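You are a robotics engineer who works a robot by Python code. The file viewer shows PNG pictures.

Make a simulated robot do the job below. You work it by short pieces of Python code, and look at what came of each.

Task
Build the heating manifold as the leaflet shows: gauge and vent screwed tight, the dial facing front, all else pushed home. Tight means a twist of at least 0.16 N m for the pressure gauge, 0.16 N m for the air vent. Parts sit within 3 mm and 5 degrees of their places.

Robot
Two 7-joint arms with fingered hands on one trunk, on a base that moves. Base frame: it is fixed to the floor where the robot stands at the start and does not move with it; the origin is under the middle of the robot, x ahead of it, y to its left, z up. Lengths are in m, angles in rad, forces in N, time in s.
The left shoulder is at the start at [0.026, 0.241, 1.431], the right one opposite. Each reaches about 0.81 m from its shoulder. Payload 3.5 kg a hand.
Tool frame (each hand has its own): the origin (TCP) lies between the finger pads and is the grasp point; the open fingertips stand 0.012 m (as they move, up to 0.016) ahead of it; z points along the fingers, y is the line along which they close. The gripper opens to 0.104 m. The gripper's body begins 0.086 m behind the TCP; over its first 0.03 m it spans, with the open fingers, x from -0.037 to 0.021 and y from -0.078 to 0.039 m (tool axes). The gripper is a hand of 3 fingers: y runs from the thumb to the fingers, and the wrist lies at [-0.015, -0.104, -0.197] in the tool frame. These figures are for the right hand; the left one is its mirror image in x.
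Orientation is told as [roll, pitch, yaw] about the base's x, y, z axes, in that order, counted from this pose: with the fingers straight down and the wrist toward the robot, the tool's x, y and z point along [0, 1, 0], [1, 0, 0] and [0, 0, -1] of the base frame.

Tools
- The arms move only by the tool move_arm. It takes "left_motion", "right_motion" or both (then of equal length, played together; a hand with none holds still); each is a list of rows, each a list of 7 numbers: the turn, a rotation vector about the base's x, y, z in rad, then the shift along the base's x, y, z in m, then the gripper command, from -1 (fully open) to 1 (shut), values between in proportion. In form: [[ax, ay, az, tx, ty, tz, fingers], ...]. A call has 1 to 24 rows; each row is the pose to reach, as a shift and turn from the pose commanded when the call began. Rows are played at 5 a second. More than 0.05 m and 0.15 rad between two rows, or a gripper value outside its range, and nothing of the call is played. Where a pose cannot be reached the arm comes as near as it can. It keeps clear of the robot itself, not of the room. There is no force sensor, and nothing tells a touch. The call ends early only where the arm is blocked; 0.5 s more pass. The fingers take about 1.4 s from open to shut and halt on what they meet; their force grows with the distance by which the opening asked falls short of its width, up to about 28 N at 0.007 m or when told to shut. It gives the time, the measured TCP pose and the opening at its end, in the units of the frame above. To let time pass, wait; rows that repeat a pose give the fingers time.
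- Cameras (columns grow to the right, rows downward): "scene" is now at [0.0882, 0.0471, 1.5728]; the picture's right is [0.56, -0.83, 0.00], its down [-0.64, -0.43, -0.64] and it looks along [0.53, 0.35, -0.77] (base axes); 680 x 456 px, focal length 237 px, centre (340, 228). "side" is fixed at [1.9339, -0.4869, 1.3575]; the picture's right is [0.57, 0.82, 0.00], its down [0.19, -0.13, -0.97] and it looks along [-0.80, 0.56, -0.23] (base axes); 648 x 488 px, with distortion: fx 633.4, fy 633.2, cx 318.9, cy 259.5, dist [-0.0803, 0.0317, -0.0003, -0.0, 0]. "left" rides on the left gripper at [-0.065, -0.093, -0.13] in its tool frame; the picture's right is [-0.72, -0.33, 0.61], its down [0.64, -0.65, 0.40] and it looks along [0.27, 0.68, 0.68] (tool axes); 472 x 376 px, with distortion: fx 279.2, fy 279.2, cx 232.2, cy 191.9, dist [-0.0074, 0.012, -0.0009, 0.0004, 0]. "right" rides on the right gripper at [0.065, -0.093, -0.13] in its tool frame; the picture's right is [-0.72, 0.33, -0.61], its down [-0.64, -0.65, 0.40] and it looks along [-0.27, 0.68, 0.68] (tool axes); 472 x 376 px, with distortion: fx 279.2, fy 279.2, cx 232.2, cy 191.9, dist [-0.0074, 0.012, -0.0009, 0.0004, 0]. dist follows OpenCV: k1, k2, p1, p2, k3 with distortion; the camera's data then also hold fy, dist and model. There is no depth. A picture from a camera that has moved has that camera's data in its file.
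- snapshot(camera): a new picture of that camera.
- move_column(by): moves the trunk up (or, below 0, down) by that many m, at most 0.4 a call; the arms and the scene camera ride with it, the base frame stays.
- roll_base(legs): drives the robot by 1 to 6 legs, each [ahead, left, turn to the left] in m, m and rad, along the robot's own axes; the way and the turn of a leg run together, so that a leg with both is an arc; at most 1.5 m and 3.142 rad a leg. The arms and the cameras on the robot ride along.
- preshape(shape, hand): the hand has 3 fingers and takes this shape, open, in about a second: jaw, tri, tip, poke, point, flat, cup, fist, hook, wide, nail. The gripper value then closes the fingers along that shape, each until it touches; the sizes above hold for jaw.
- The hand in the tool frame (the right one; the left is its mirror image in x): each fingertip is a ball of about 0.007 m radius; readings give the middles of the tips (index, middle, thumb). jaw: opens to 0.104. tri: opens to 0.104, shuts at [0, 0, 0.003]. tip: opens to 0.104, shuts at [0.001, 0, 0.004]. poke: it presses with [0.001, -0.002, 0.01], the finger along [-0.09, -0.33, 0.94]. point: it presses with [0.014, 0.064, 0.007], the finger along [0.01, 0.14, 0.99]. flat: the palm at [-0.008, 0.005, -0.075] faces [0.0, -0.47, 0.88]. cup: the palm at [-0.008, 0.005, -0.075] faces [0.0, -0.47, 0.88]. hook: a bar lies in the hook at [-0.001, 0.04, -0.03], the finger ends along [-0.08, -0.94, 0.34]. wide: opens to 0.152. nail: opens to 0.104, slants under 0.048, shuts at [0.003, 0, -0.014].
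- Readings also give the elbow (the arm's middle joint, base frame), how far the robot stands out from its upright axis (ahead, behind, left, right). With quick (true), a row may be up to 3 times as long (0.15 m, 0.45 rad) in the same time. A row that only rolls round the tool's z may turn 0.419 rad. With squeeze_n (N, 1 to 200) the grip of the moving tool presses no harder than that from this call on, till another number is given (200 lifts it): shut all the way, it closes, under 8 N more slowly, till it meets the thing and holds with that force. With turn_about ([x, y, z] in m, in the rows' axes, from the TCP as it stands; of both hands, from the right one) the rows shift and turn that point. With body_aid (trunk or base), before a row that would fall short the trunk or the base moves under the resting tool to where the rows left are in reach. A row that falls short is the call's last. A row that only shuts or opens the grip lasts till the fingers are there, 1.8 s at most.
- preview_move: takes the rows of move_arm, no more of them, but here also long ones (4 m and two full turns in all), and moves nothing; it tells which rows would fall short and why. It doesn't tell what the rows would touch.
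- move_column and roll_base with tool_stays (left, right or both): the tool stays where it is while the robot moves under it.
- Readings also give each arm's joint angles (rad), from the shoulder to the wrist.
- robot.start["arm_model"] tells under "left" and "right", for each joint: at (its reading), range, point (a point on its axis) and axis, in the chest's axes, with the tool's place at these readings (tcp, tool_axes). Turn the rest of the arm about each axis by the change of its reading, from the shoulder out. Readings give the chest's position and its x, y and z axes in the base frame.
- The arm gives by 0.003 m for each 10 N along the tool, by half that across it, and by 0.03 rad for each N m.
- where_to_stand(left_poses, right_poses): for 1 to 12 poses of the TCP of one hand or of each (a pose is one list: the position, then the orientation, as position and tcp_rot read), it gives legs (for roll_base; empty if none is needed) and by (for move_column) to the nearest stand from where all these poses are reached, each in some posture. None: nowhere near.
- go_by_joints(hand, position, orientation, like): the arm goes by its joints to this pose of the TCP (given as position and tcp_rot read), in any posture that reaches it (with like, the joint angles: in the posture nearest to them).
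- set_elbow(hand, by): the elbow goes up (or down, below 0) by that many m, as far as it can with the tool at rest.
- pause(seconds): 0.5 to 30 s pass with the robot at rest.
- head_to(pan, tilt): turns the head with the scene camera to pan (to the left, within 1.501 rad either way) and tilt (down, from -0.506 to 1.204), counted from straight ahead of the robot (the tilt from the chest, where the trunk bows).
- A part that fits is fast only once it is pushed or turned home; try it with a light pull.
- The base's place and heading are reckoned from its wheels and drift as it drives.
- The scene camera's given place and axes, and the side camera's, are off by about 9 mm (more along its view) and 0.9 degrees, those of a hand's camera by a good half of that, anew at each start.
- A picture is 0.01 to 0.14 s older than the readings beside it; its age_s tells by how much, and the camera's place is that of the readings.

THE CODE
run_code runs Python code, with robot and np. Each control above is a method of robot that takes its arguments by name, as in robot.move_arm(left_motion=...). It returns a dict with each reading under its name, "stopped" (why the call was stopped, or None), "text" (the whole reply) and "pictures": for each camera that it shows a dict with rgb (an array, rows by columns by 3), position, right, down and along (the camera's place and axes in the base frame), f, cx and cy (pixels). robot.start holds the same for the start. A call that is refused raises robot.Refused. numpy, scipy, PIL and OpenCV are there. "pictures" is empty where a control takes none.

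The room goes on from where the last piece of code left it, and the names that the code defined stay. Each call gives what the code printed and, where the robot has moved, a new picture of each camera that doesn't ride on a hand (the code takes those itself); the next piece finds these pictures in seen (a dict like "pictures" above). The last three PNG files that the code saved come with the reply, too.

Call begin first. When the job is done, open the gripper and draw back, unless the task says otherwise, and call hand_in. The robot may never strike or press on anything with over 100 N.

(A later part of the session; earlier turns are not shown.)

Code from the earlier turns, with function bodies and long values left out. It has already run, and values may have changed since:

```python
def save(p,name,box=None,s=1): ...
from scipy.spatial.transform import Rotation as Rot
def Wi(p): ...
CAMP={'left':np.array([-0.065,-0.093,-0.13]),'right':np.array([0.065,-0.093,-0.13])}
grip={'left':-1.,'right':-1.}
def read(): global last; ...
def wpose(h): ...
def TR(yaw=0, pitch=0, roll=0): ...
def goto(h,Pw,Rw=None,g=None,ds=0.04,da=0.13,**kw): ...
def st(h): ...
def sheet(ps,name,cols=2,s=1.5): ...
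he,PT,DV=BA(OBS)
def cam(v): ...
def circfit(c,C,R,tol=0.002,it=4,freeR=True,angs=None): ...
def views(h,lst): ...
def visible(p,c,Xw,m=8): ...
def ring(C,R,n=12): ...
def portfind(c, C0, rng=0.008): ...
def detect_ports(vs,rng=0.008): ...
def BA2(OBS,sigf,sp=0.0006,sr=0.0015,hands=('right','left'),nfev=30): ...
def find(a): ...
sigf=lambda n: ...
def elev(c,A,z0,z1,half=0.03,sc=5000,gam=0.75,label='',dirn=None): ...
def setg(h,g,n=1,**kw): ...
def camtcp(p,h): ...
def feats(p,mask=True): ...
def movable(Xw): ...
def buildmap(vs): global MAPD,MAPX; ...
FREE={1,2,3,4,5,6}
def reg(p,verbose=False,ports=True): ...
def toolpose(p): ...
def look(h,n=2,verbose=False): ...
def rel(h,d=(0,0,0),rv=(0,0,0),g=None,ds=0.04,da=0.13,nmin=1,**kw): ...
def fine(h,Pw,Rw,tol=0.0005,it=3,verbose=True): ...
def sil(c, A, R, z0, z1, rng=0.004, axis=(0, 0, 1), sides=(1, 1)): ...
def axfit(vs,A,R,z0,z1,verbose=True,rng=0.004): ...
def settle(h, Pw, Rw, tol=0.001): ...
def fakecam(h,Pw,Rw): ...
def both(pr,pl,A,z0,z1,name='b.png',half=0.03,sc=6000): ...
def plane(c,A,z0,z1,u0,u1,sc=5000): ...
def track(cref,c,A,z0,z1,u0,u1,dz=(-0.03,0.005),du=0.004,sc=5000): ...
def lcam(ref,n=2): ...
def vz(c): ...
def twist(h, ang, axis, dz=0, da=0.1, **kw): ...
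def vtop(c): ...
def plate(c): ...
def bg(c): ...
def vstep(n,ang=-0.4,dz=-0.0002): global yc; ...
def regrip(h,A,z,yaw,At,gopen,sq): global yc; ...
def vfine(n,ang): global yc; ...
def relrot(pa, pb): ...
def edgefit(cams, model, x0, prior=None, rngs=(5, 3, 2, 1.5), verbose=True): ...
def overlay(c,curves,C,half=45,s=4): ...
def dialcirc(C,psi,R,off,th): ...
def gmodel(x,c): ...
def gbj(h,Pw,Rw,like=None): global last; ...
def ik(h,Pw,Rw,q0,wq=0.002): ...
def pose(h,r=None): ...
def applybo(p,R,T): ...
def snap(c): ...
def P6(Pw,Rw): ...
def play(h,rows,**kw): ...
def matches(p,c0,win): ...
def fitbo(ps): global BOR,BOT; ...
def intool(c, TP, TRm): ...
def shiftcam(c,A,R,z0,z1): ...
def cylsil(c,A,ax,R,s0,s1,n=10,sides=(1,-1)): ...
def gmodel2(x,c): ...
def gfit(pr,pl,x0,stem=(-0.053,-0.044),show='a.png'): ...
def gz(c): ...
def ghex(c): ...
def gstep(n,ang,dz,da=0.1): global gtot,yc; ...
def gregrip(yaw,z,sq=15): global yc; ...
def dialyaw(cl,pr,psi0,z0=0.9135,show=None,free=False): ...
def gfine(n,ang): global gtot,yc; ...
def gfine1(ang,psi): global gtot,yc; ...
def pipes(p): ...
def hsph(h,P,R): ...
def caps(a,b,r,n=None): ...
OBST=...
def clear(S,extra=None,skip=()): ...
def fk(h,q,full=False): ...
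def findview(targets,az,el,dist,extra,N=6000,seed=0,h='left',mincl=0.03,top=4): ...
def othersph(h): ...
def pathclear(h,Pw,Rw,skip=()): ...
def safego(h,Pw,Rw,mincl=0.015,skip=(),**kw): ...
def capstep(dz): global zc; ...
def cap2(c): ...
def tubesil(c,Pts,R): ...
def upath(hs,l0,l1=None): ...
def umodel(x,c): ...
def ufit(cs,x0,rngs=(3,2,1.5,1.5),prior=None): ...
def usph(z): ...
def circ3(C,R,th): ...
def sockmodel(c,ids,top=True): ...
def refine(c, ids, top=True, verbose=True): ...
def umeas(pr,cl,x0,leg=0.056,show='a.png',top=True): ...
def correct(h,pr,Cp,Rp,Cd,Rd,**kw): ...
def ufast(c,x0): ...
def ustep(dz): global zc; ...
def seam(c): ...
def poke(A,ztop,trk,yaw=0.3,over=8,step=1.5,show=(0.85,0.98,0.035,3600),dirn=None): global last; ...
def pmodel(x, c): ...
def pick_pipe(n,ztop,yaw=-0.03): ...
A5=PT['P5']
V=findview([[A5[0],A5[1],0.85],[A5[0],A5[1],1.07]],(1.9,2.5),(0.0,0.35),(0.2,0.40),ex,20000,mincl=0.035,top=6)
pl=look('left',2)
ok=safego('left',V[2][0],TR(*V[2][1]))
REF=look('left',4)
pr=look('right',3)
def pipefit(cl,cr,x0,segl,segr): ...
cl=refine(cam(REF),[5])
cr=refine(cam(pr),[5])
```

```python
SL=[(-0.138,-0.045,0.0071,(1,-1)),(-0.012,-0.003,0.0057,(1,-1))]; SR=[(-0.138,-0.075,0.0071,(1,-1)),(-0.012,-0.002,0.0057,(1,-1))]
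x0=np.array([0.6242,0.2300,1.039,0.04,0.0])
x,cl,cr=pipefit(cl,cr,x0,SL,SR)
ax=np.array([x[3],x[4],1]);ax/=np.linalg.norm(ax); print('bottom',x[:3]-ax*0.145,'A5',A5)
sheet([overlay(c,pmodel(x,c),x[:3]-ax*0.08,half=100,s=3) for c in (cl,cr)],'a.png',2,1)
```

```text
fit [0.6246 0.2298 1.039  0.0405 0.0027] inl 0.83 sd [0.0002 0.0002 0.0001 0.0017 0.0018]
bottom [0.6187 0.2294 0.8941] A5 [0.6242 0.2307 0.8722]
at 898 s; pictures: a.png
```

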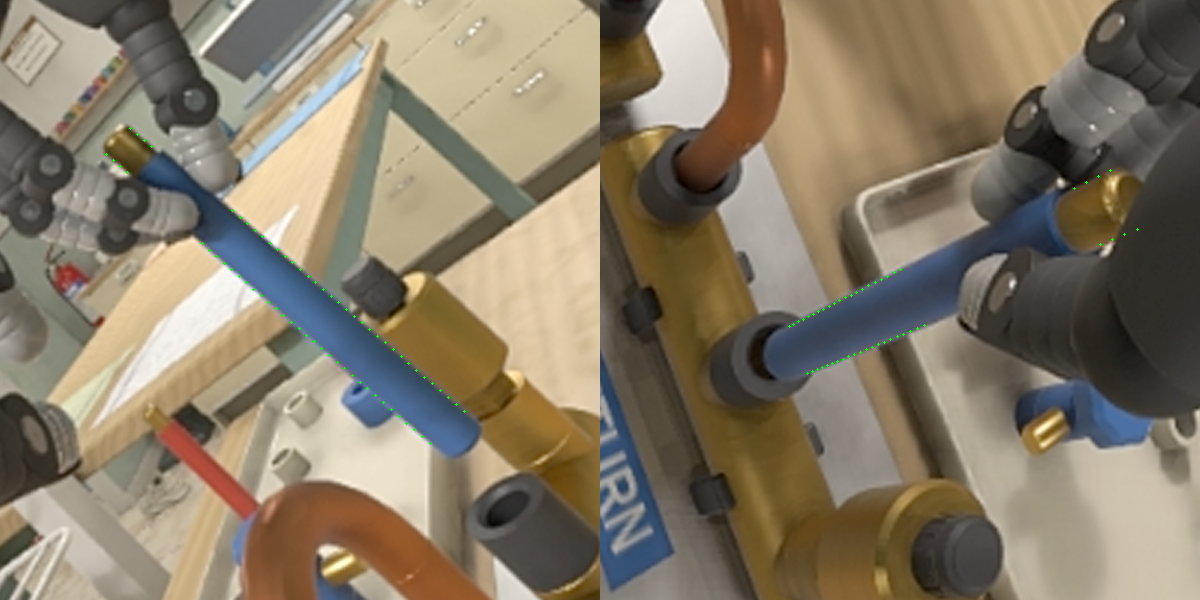

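```python
def lean2R(l):
    ax=np.array([l[0],l[1],1.]);ax/=np.linalg.norm(ax); v=np.cross([0,0,1.],ax); return Rot.from_rotvec(v).as_matrix()
def pmeas(x0,L,sid,SL,SR,show=True):
    read(); pr=look('right',2); cl=lcam(REF,2); cl['position']=CLPOS; cr=refine(cam(pr),[sid],verbose=False)
    x,cl,cr=pipefit(cl,cr,x0,SL,SR); ax=lean2R(x[3:])[:,2]; b=x[:3]-ax*L
    print('bottom-socket',((b-PT[f'P{sid}'])*1000).round(1),'lean',x[3:].round(3),'TP',pr['TP'].round(4))
    return x,b,pr,cl,cr
CLPOS=cl['position']
b=x[:3]-lean2R(x[3:])[:,2]*0.145
correct('right',pr,b,lean2R(x[3:]),A5+[0,0,0.007],np.eye(3))
x,b,pr,cl,cr=pmeas(np.r_[A5+[0,0,0.152],0,0],0.145,5,SL,SR)
sheet([elev(c,A5,0.85,1.05,0.035,3600) for c in (cl,cr)],'a.png',2,1)
```

```text
correct [  0.8003   0.9975 -14.8149] [  2.6801 -40.4505   0.    ]
fit [ 0.6248  0.2305  1.0242 -0.0014 -0.0052] inl 0.74 sd [0.0002 0.0001 0.0001 0.0018 0.0018]
bottom-socket [0.8 0.5 7. ] lean [-0.001 -0.005] TP [0.6255 0.2315 0.9937]
at 899 s; pictures: scene, side, a.png
```

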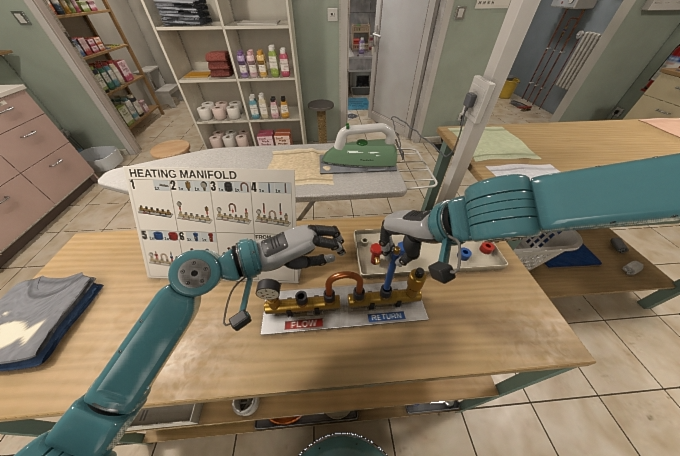

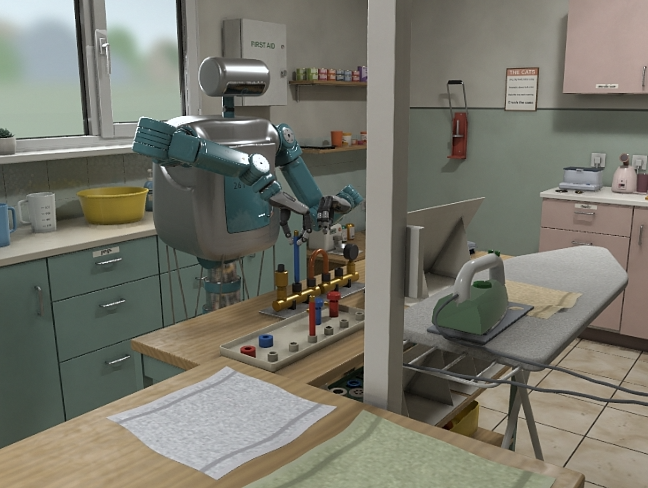

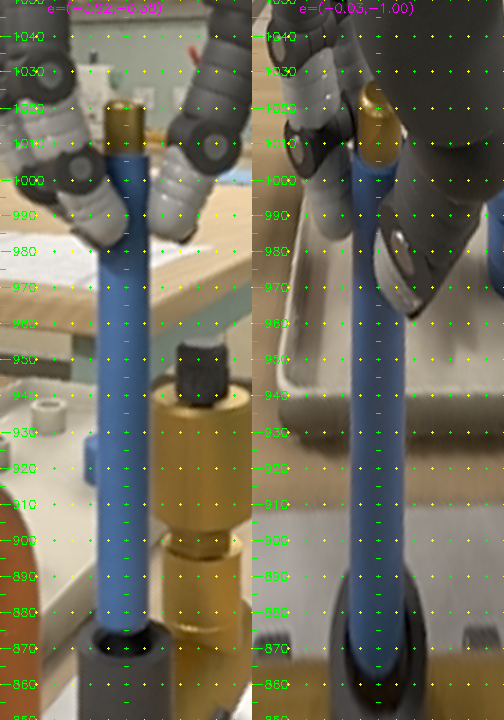

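```python
c0=cl; zt0=1.0215
def trk5(c): return track(c0,c,A5,zt0-0.020,zt0+0.002,-0.005,0.005,dz=(-0.045,0.005))
z0=pr['TP'][2]; log=[]; zc=0
rel('right',[-0.0006,-0.0004,-0.003]); zc=-3
for k in range(4):
    rel('right',[0,0,-0.004]); zc-=4; read(); c=lcam(REF,2); c['position']=CLPOS; p=look('right',1); t_=trk5(c)
    print(zc,'hand',((p['TP']-pr['TP'])*1000).round(1),'pipe',t_); log.append(elev(c,A5,0.85,1.05,0.035,3600))
    if t_[1]-zc>4: break
sheet(log,'a.png',4,1)
```

```text
-7 hand [-1.1 -0.9 -7.2] pipe [ 1.2  -7.    0.98]
-11 hand [ -1.    0.1 -11.1] pipe [  0.8  -11.2    0.94]
-15 hand [ -0.8  -1.1 -14.9] pipe [  1.   -14.8    0.96]
-19 hand [ -0.8  -1.1 -19. ] pipe [  1.2  -19.     0.98]
at 904 s; pictures: scene, side, a.png
```

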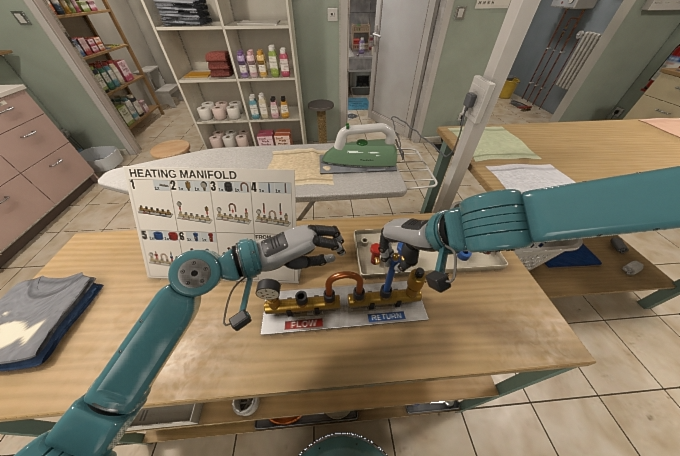

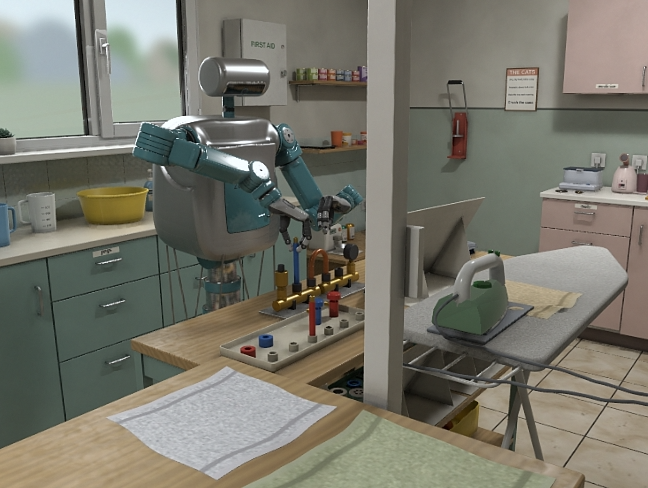

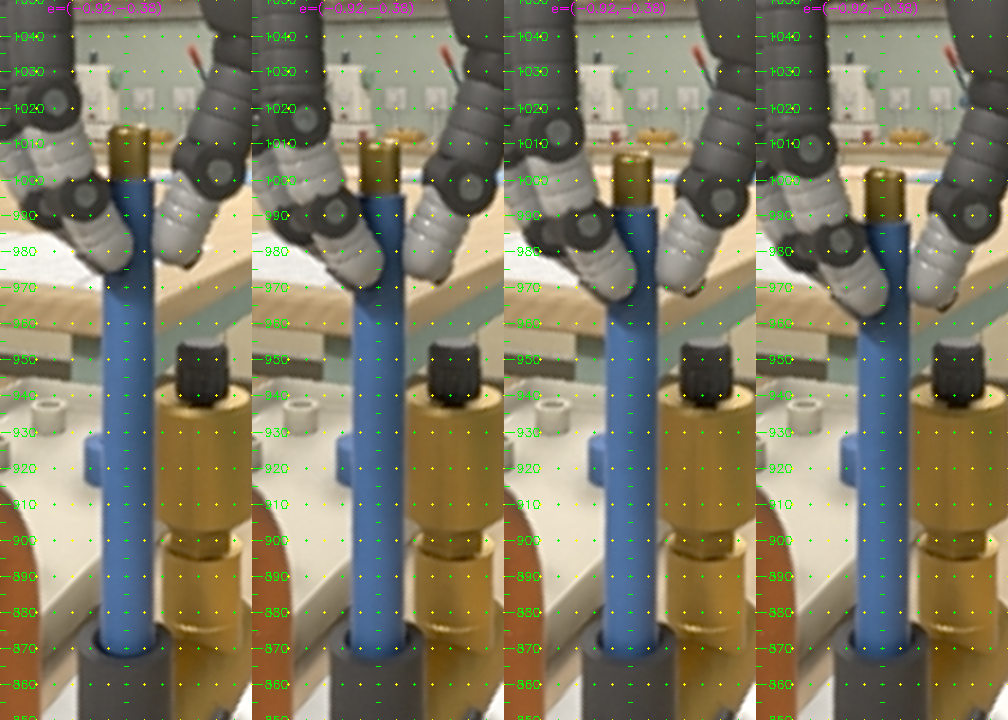

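```python
log=[]
rel('right',[0.0004,0.0004,-0.002]); zc-=2
for k in range(8):
    rel('right',[0,0,-0.002]); zc-=2; read(); c=lcam(REF,2); c['position']=CLPOS; p=look('right',1); t_=trk5(c)
    print(zc,'hand',((p['TP']-pr['TP'])*1000).round(1),'pipe',t_); log.append(elev(c,A5,0.85,1.05,0.035,3600))
    if t_[1]-zc>4.5: break
sheet(log[-4:],'a.png',4,1)
```

```text
-23 hand [ -0.7  -0.1 -23.2] pipe [  0.6  -23.2    0.97]
-25 hand [ -0.8  -0.2 -24.8] pipe [  0.4  -25.     0.96]
-27 hand [ -0.7  -0.1 -26.9] pipe [  0.4  -27.2    0.96]
-29 hand [ -0.7  -0.1 -27.6] pipe [ -0.2  -27.4    0.95]
-31 hand [ -0.8   0.3 -28. ] pipe [ -0.2  -27.6    0.95]
-33 hand [ -0.7   0.4 -28.3] pipe [ -0.6  -27.6    0.94]
at 911 s; pictures: scene, side, a.png
```

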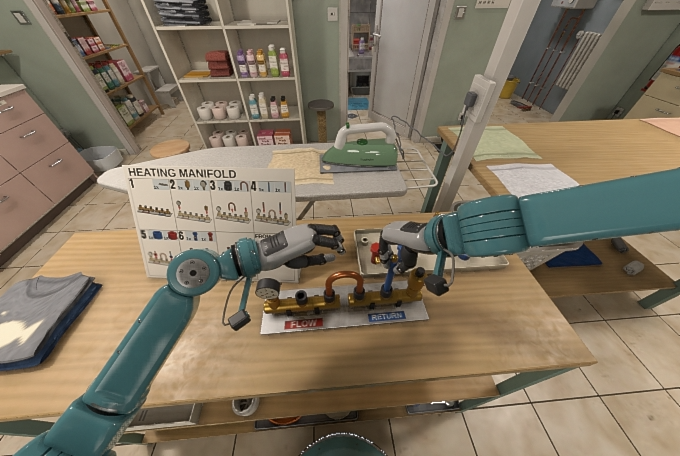

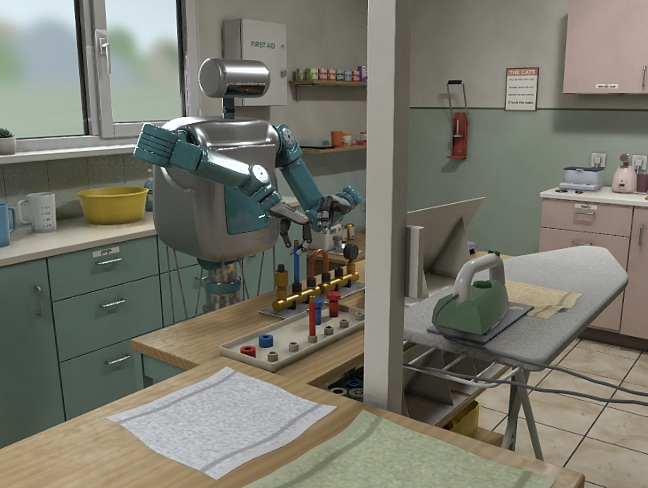

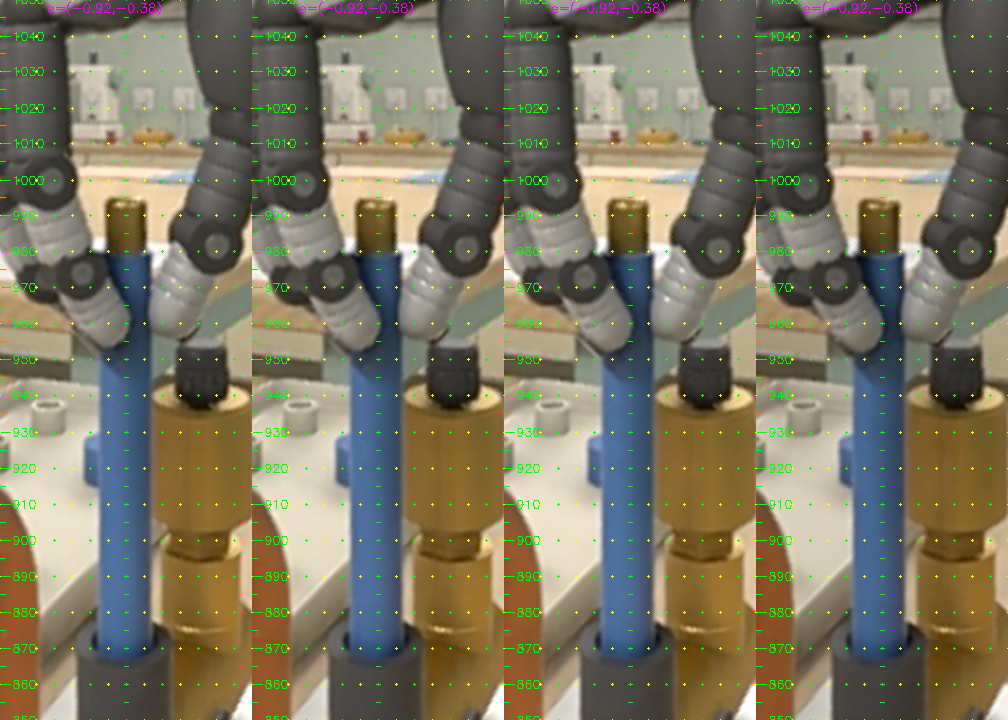

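```python
rel('right',[0,0,0.0045]); setg('right',0.25); read(); c=lcam(REF,2); c['position']=CLPOS; print('released',trk5(c))
rel('right',[0,0,0.075],ds=0.015); read(); st('right'); st('left')
c=lcam(REF,3); c['position']=CLPOS; print(trk5(c)); FREE.discard(5)
OBST['bp']=caps(np.r_[A5[:2],0.872],np.r_[A5[:2],0.994],0.008); OBST.pop('rhand',None)
p=look('right',3); cr=cam(p)
print(sil(c,A5,0.0057,0.982,0.991),sil(cr,A5,0.0057,0.982,0.991),sil(c,A5,0.0071,0.955,0.975),sil(cr,A5,0.0071,0.955,0.975))
last=robot.preshape(shape='poke',hand='right'); grip['right']=-1
c2=lcam(REF,1)
sheet([elev(c,A5,0.85,1.05,0.035,3600),elev(cr,A5,0.85,1.05,0.035,3600),elev(c2,A5,0.90,1.10,0.035,3600)],'a.png',3,1)
```

```text
released [ -0.4  -27.2    0.88]
right [0.6242 0.2304 1.0385] rpy [-0.016  -0.036   0.5511] w 0.0391 q [2.094, 0.922, -2.053, 2.281, 1.075, -0.864, 1.018] elb [ 0.4305 -0.0887  1.3051] chest [0.2233 0.3758 1.2359]
left [0.632  0.3492 1.012 ] rpy [ 0.113  -0.843  -1.3529] w 0.0102 q [0.428, 0.34, -0.494, 1.93, 1.436, -0.799, -0.892] elb [0.3577 0.7051 0.9696] chest [0.2233 0.3758 1.2359]
[ -0.4  -27.2    0.83]
(array([-0.9247, -0.3807,  0.    ]), np.float64(-0.00040000000000002187), np.float64(0.0057), np.float64(1.7364519754607624), array([0.6242, 0.2307, 0.9865])) (array([-0.0256, -0.9997,  0.    ]), np.float64(4.999999999997541e-05), np.float64(0.0058000000000000005), np.float64(1.048255035956501), array([0.6242, 0.2307, 0.9865])) (array([-0.9247, -0.3807,  0.    ]), np.float64(-0.0005000000000000213), np.float64(0.0071), np.float64(1.4220139630645336), array([0.6242, 0.2307, 0.965 ])) (array([-0.0256, -0.9997,  0.    ]), np.float64(-0.00010000000000002368), np.float64(0.0073), np.float64(1.4694599215987056), array([0.6242, 0.2307, 0.965 ]))
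at 917 s; pictures: scene, side, a.png
```

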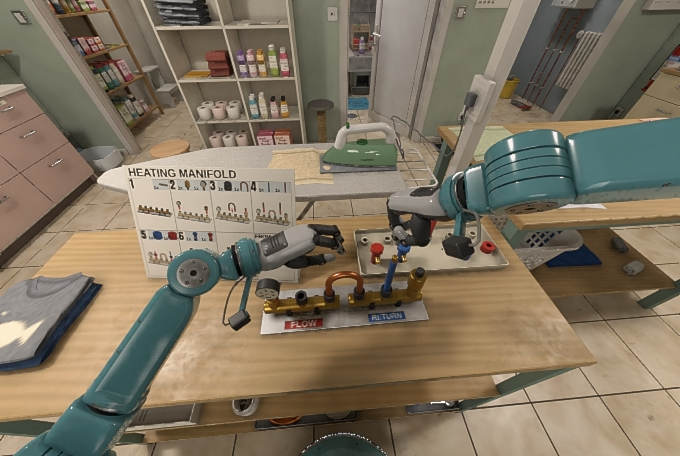

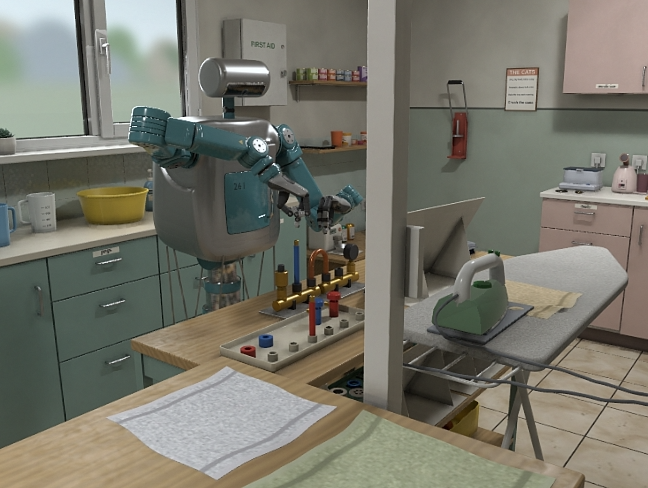

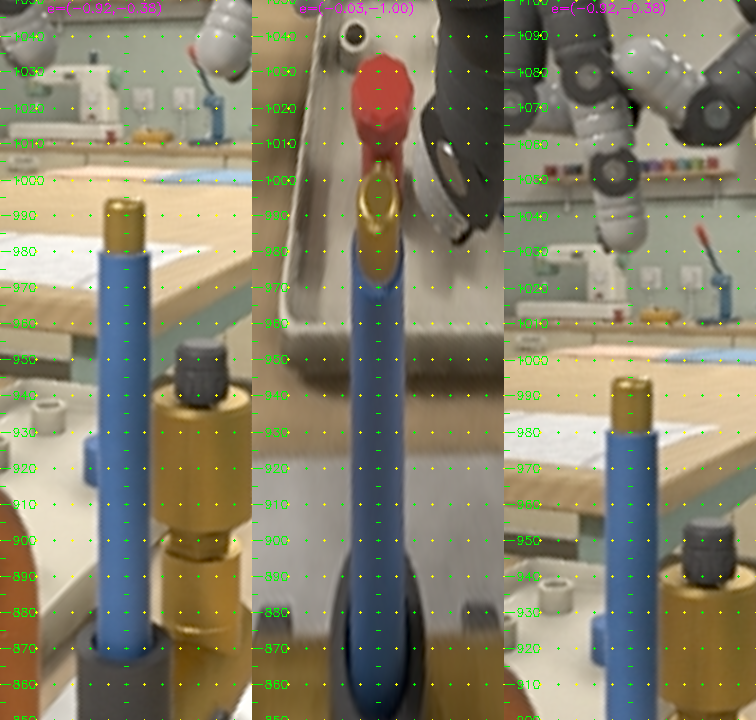

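```python
REF0=REF
c1=lcam(REF,3)
def trkb(c): return track(c1,c,A5,0.972,0.989,-0.009,0.009,dz=(-0.012,0.005))
log=poke(np.r_[A5[0]+0.0004,A5[1]],0.9945,trkb,yaw=0.3,over=7,show=(0.93,1.06,0.03,4000))
sheet(log[:1]+log[-4:],'a.png',5,1)
```

```text
err mm [-0.1058 -0.999  -0.6323] mrad [ 2.1491 -1.2284 -2.2711]
  now [ 0.5524 -0.3812  0.0735] [ 2.2936 -1.2118 -2.1143]
-1.5 hand -0.7 [-0.6  0.2] part [0. 0. 1.]
-3.0 hand -2.7 [-0.7 -0.7] part [0. 0. 1.]
-4.5 hand -2.9 [-0.8 -0.6] part [0. 0. 1.]
-6.0 hand -4.6 [0.4 0.1] part [0.2 0.  1. ]
-7.5 hand -4.9 [0.7 0.2] part [0. 0. 1.]
-9.0 hand -4.8 [ 0.8 -0. ] part [0. 0. 1.]
-10.5 hand -5.4 [ 1.  -0.2] part [0. 0. 1.]
-12.0 hand -5.2 [ 2.9 -0.6] part [0.6 0.  1. ]
-13.5 hand -5.6 [4.  0.5] part [1.4 0.  1. ]
after [0. 0. 1.]
at 933 s; pictures: scene, side, a.png
```

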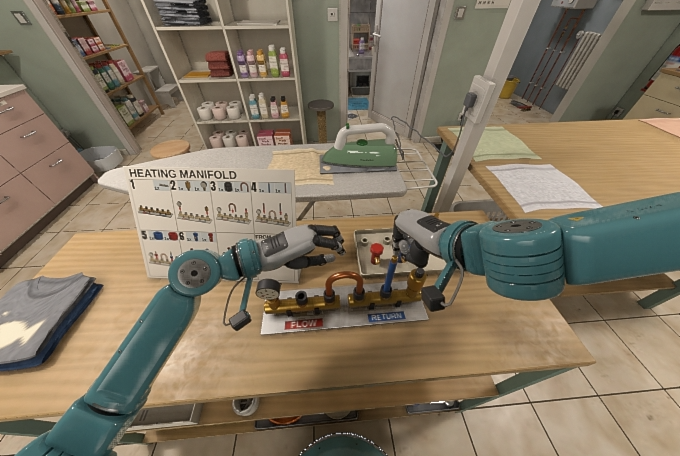

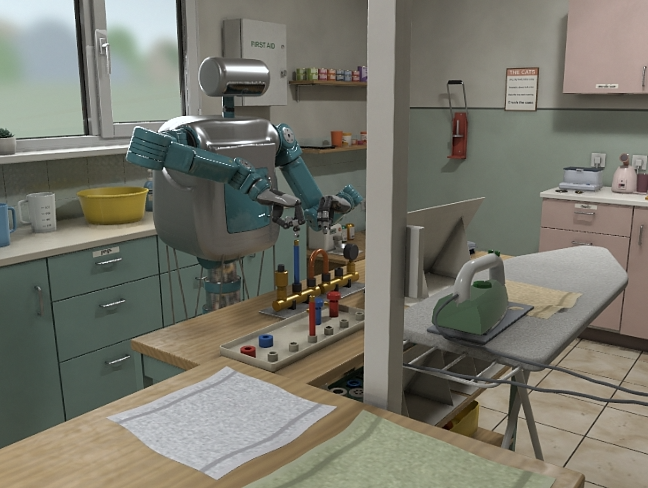

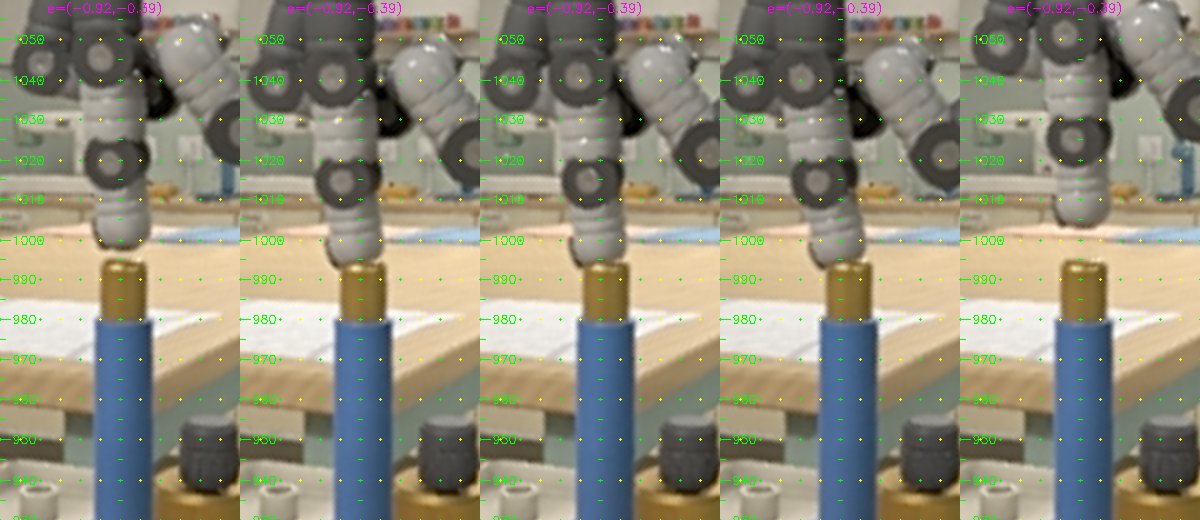

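```python
rel('right',[0,0,0.04]); last=robot.preshape(shape='tri',hand='right'); grip['right']=-1; read()
Rg=TR(0.4)
goto('right',np.r_[A5[:2],1.04],Rg,g=0.25); Pg=np.r_[A5[:2],0.972]+Rg@np.array([0,0.0012,0])
goto('right',Pg+[0,0,0.04],Rg); p=settle('right',Pg+[0,0,0.04],Rg); rel('right',[0,0,-0.04],ds=0.01); p=settle('right',Pg,Rg,0.0007)
def trkt(c): return track(c1,c,A5,0.978,0.997,-0.007,0.007,dz=(-0.005,0.012))
print('before',trkt(lcam(REF,2)))
setg('right',1,squeeze_n=12); read(); p0=look('right',2); print('shut',last['right_grip_width'],trkt(lcam(REF,2))); log=[]
for k in range(2):
    rel('right',[0,0,0.0014]); read(); p=look('right',2); c=lcam(REF,2); print((k+1)*1.4,'hand',((p['TP']-p0['TP'])*1000).round(1),trkt(c)); log.append(elev(c,A5,0.93,1.06,0.03,4000))
rel('right',[0,0,-0.0028]); setg('right',0.25); c=lcam(REF,2); print('after',trkt(c)); log.append(elev(c,A5,0.93,1.06,0.03,4000)); sheet(log,'a.png',3,1)
```

```text
err mm [-0.2963  1.3088 -1.6155] mrad [ 0.4257  0.4502 -4.5288]
  now [-0.1074 -0.5205 -0.3735] [2.1136 0.7741 4.7927]
err mm [-1.186  -1.5485  0.9442] mrad [0.6195 0.4521 4.7857]
  now [-0.0866 -0.0492 -0.2753] [ 0.999   0.637  -3.4259]
before [0.2  0.   0.99]
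shut 0.0042 [0.2  0.   0.95]
1.4 hand [-0.5 -0.3  0.2] [0.4  0.   0.94]
2.8 hand [-1.  -0.5  0.5] [0.6  0.   0.94]
after [0.   0.   0.99]
at 949 s; pictures: scene, side, a.png
```

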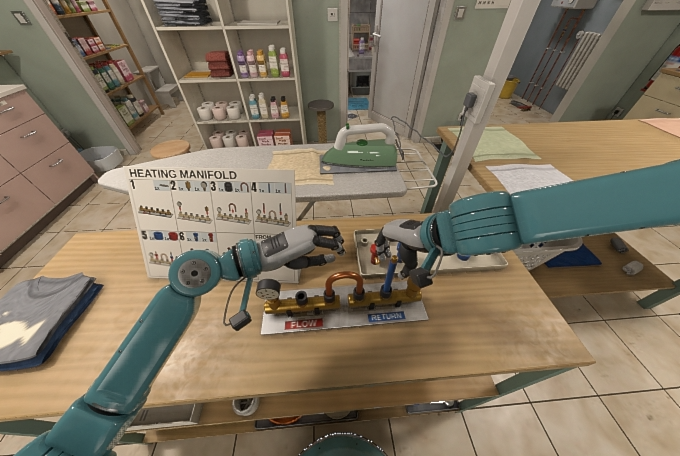

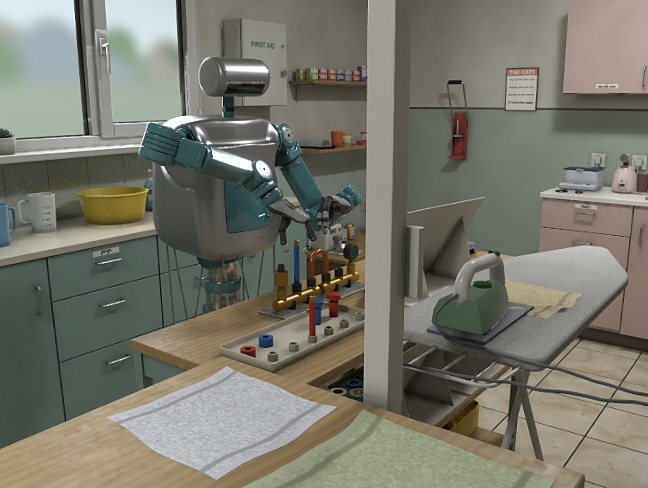

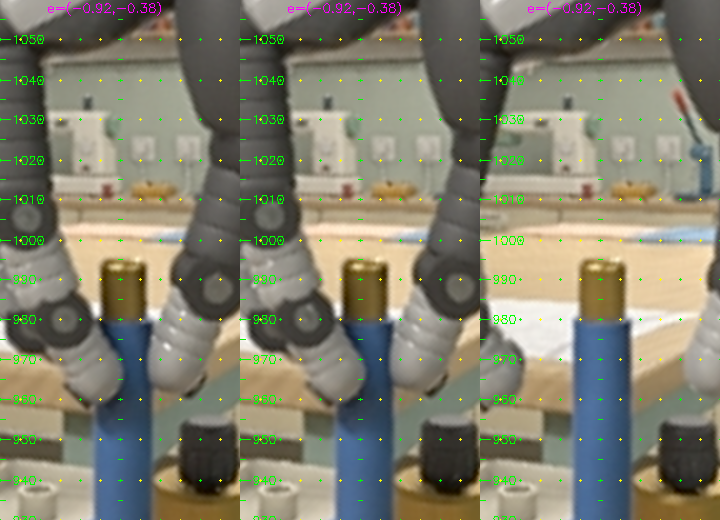

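```python
rel('right',[0,0,0.07],ds=0.015); read()
A2=PT['P2']; print(A2)
ex=np.r_[np.concatenate([v for k,v in OBST.items()]), hsph('right',np.r_[A2[:2],0.94],TR(0.7)), hsph('right',np.r_[A2[:2],1.0],TR(0.7)), hsph('right',np.r_[A2[:2],0.97],TR(0.3,0.28))]
V=findview([A2,A2+[0,0,0.13],A2-[0,0,0.02]],(1.95,2.35),(0.1,0.5),(0.16,0.30),ex,N=12000,top=6)
for v in V: print(np.round(v[0]+TR(*v[1])@CAMP['left'],3))
```

```text
[0.6278 0.4305 0.8719]
P [0.6833 0.5554 0.9305] ang [-0.86  0.72 -0.01] cl 0.035 az,el,d [2.01 0.26 0.23] q [ 0.15  0.55 -0.12  1.81  1.59 -0.74 -1.03]
P [0.687  0.5505 0.9454] ang [-1.17  0.66  0.27] cl 0.039 az,el,d [1.96 0.28 0.24] q [ 0.23  0.6  -0.17  1.82  1.59 -0.81 -1.18]
P [0.6772 0.5831 0.9298] ang [-1.13  0.77  0.3 ] cl 0.054 az,el,d [1.97 0.12 0.26] q [ 0.09  0.48  0.04  1.76  1.74 -0.88 -1.45]
P [0.6688 0.581  0.9259] ang [-1.04  0.79  0.18] cl 0.047 az,el,d [2.01 0.13 0.26] q [ 0.07  0.48  0.04  1.77  1.75 -0.88 -1.38]
P [0.6329 0.5805 0.9199] ang [-0.64  0.81 -0.07] cl 0.037 az,el,d [2.23 0.14 0.26] q [-0.16  0.41  0.1   1.97  1.63 -0.67 -1.14]
P [0.6312 0.5931 0.9257] ang [-0.66  0.74  0.09] cl 0.051 az,el,d [2.27 0.18 0.26] q [-0.21  0.44  0.09  2.1   1.32 -0.58 -0.93]
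212 candidates
[0.533 0.631 0.967]
[0.543 0.641 0.974]
[0.527 0.667 0.94 ]
[0.518 0.664 0.942]
[0.47  0.633 0.945]
[0.464 0.626 0.954]
at 951 s; pictures: scene, side
```

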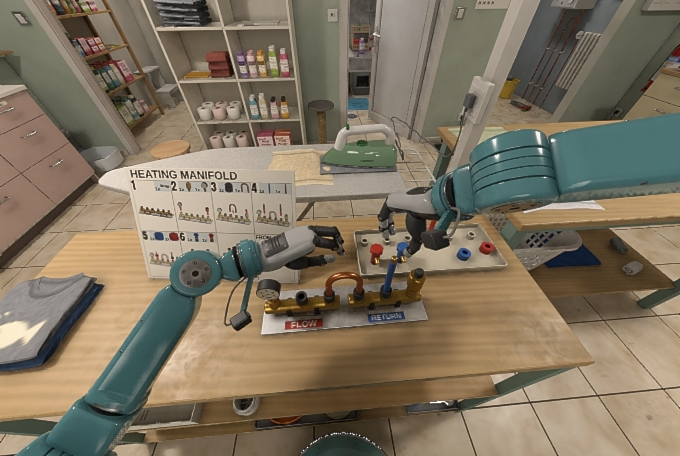

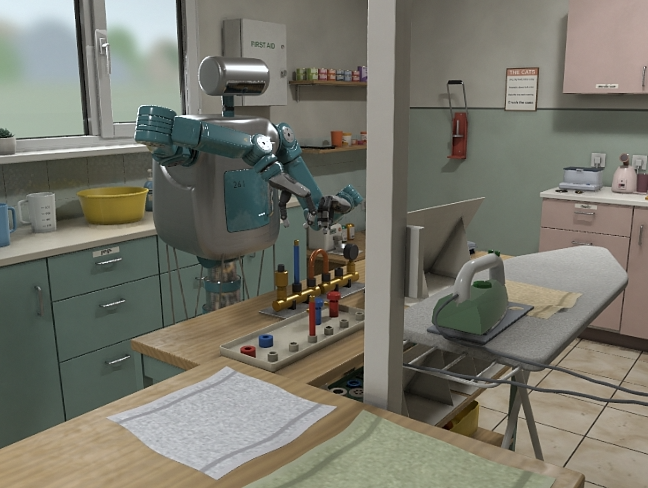

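```python
VL5=(np.array([0.632,0.349,1.011]),(-1.34,0.85,0.11)); VL2=(V[4][0],V[4][1])
ok=safego('left',[0.62,0.58,1.0],TR(*VL2[1])); print(ok)
if ok: ok=safego('left',VL2[0],TR(*VL2[1]),ds=0.025); print(ok)
read(); st('left'); REF=look('left',4); save(REF,'a.png',s=1.6) if False else sheet([REF['rgb']],'a.png',1,1.8)
```

```text
True
True
left [0.6353 0.5792 0.9196] rpy [-0.066  -0.812  -0.6439] w 0.0102 q [-0.161, 0.518, 0.016, 1.977, 1.688, -0.548, -1.14] elb [0.2041 0.7659 0.9779] chest [0.2225 0.3752 1.2379]
at 955 s; pictures: scene, side, a.png
```

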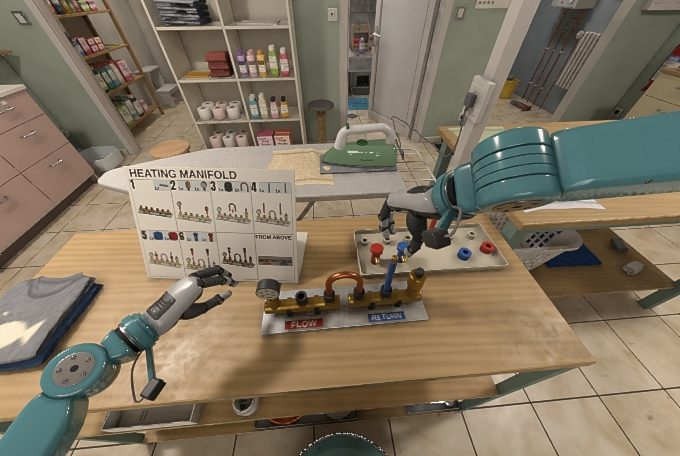

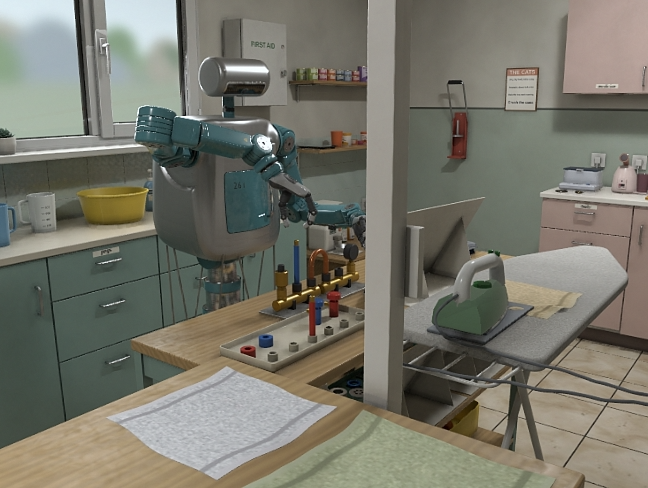

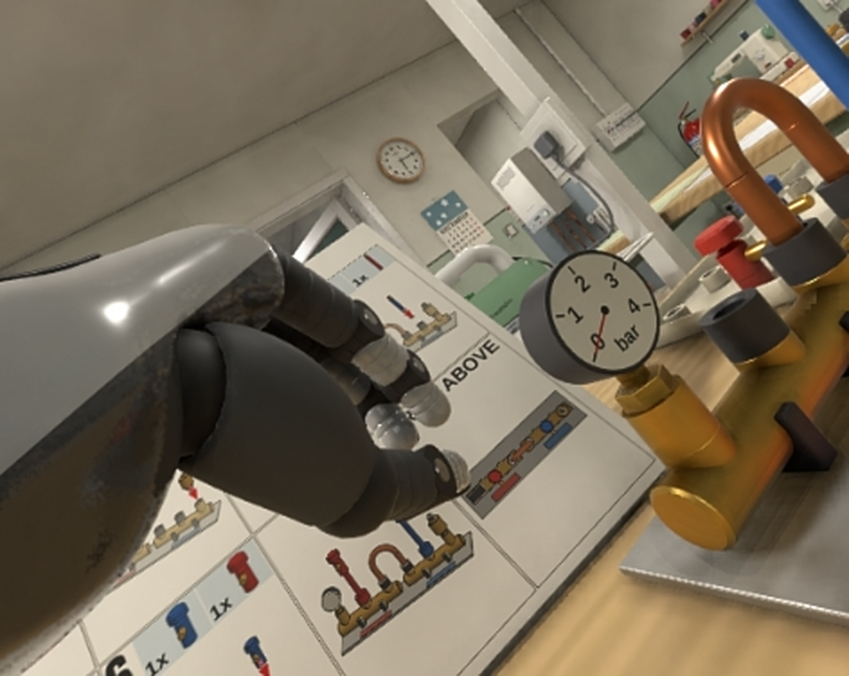

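```python
ok=safego('right',[0.80,0.06,1.04],TR(-0.03)); print(ok)
if ok: pick_pipe('rp',0.918)
```

```text
True
err mm [ 2.1105 -3.5365 -2.5595] mrad [ 5.7533  4.986  -6.4637]
  now [ 0.7262 -0.5972  0.4898] [-7.4566 -2.7603 -5.3495]
pipe offset 0.4999999999999727
err mm [ 2.9428  0.4142 -0.7022] mrad [-4.6623 -2.8963 -7.3015]
  now [-1.407   0.4573  0.3174] [-5.664  -2.3604  3.0575]
pipe offset 0.4999999999999727
0.0039 [[0.0093, 0.0058, 0.0047], [-0.0097, 0.0081, 0.0045], [-0.0002, -0.0131, 0.0027]] [0.8196 0.0428 0.8911] [ 0.0062  0.002  -0.0329]
0.003 [[0.0093, 0.0058, 0.0047], [-0.0097, 0.0081, 0.0045], [-0.0002, -0.0131, 0.0027]]
at 967 s; pictures: scene, side, a.png
```

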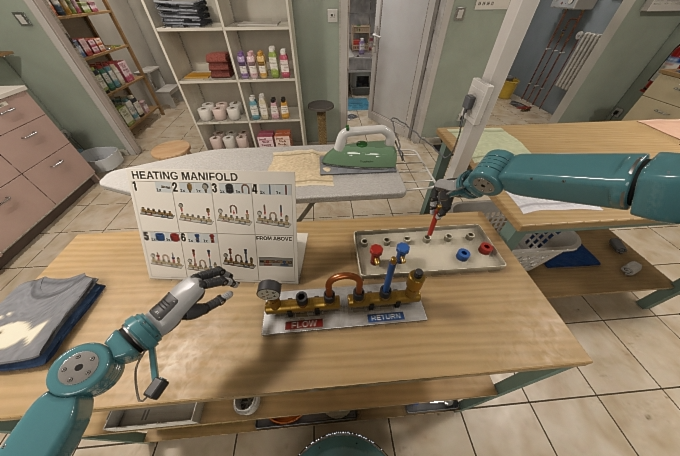

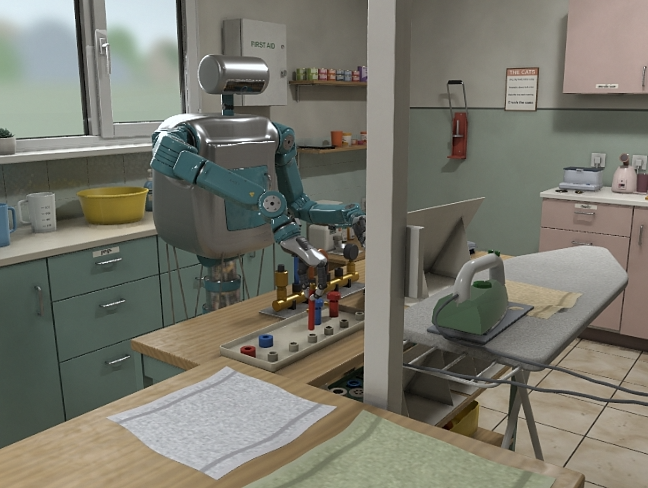

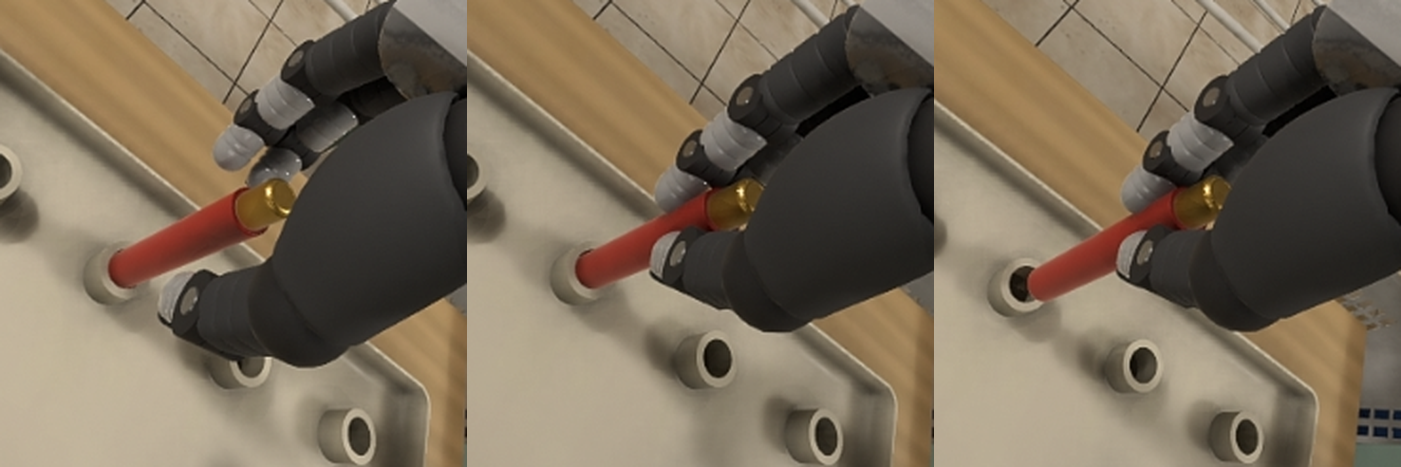

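```python
OBST.pop('rp',None)
rel('right',[0,0,0.135],ds=0.025); read()
ok=safego('right',[0.72,0.31,1.06],TR(0.4),ds=0.03)
if ok: ok=safego('right',[A2[0],A2[1],1.06],TR(0.7),ds=0.03)
if ok: ok=safego('right',[A2[0],A2[1],0.98],TR(0.7),ds=0.02)
print(ok); read(); st('right'); st('left')
REF=look('left',4); cl=refine(cam(REF),[2,3]); CLPOS=cl['position']; pr=look('right',3); cr=refine(cam(pr),[2])
sheet([elev(c,A2,0.85,1.05,0.035,3600) for c in (cl,cr)],'a.png',2,1)
```

```text
True
right [0.6301 0.4315 0.9789] rpy [0.008  0.001  0.7041] w 0.0031 q [1.824, 0.237, -1.95, 1.869, 0.967, -0.867, 1.234] elb [0.5395 0.0873 1.2716] chest [0.2221 0.3754 1.2424]
left [0.6353 0.5792 0.9197] rpy [-0.064  -0.813  -0.6439] w 0.0102 q [-0.159, 0.51, 0.014, 1.962, 1.7, -0.553, -1.162] elb [0.2048 0.764  0.9766] chest [0.2221 0.3754 1.2424]
refine [ 0.8476 -1.2829 -0.2829]
refine [ 0.0559 -0.0998  0.0116]
at 975 s; pictures: scene, side, a.png
```

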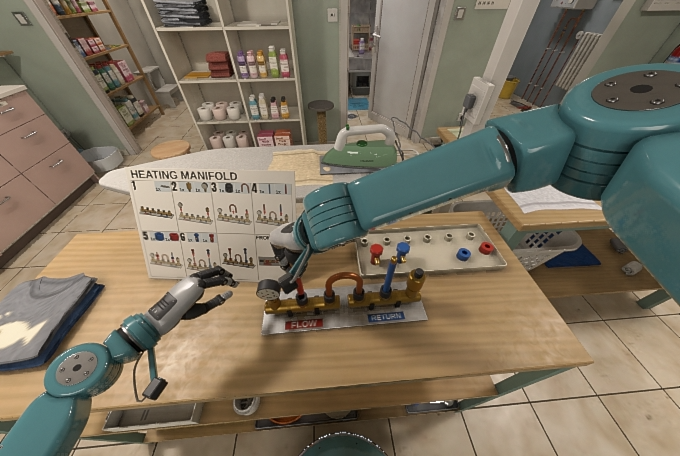

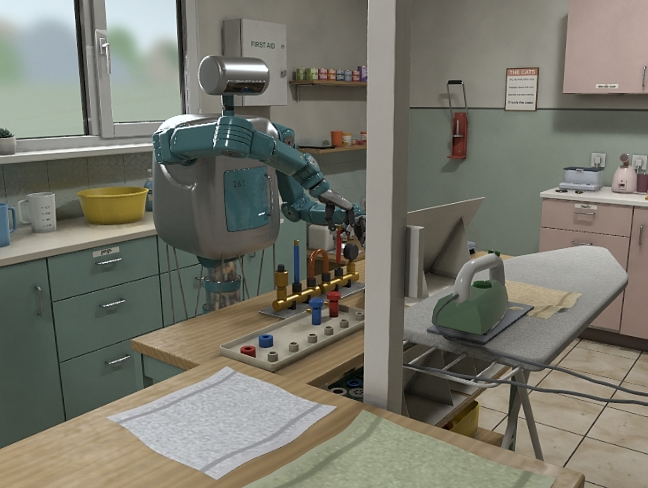

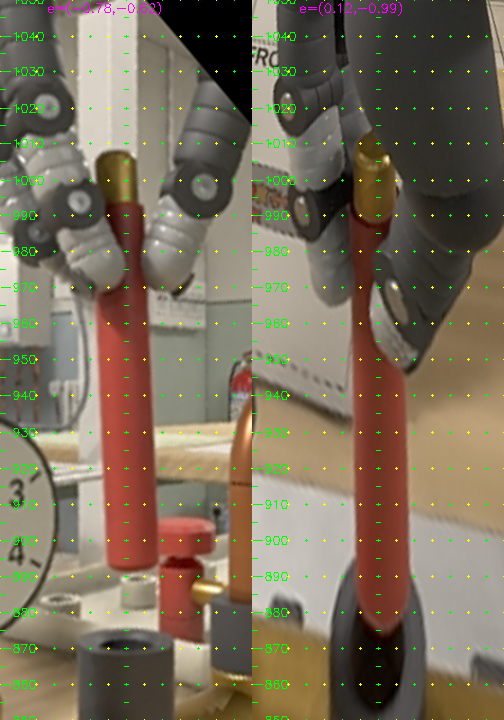

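```python
SL=[(-0.108,-0.045,0.0071,(1,-1)),(-0.012,-0.003,0.0057,(1,-1))]; SR=[(-0.108,-0.07,0.0071,(1,-1)),(-0.012,-0.002,0.0057,(1,))]
x,cl,cr=pipefit(cl,cr,np.array([0.6305,0.432,1.006,0.03,0.02]),SL,SR)
b=x[:3]-lean2R(x[3:])[:,2]*0.114; print((b-A2)*1000)
ov=[overlay(c,pmodel(x,c),x[:3]-[0,0,0.06],half=90,s=4) for c in (cl,cr)]
correct('right',pr,b,lean2R(x[3:]),A2+[0,0,0.006],np.eye(3))
x,b,pr,cl,cr=pmeas(np.r_[A2+[0,0,0.120],0,0],0.114,2,SL,SR)
sheet(ov,'b.png',2,0.8)
sheet([elev(c,A2,0.85,1.05,0.035,3600) for c in (cl,cr)],'a.png',2,1)
```

```text
fit [0.6305 0.4315 1.006  0.0355 0.0236] inl 0.99 sd [0.0002 0.0002 0.0001 0.0026 0.0021]
[-1.2936 -1.5904 20.1855]
correct [ -1.7725  -0.4484 -14.0772] [ 23.5521 -35.4189   0.    ]
fit [ 0.6294  0.4283  0.9919  0.0219 -0.0216] inl 0.94 sd [0.0002 0.0002 0.0001 0.0033 0.0031]
bottom-socket [-0.8  0.3  6.1] lean [ 0.022 -0.022] TP [0.6285 0.4307 0.9641]
at 977 s; pictures: scene, side, b.png, a.png
```

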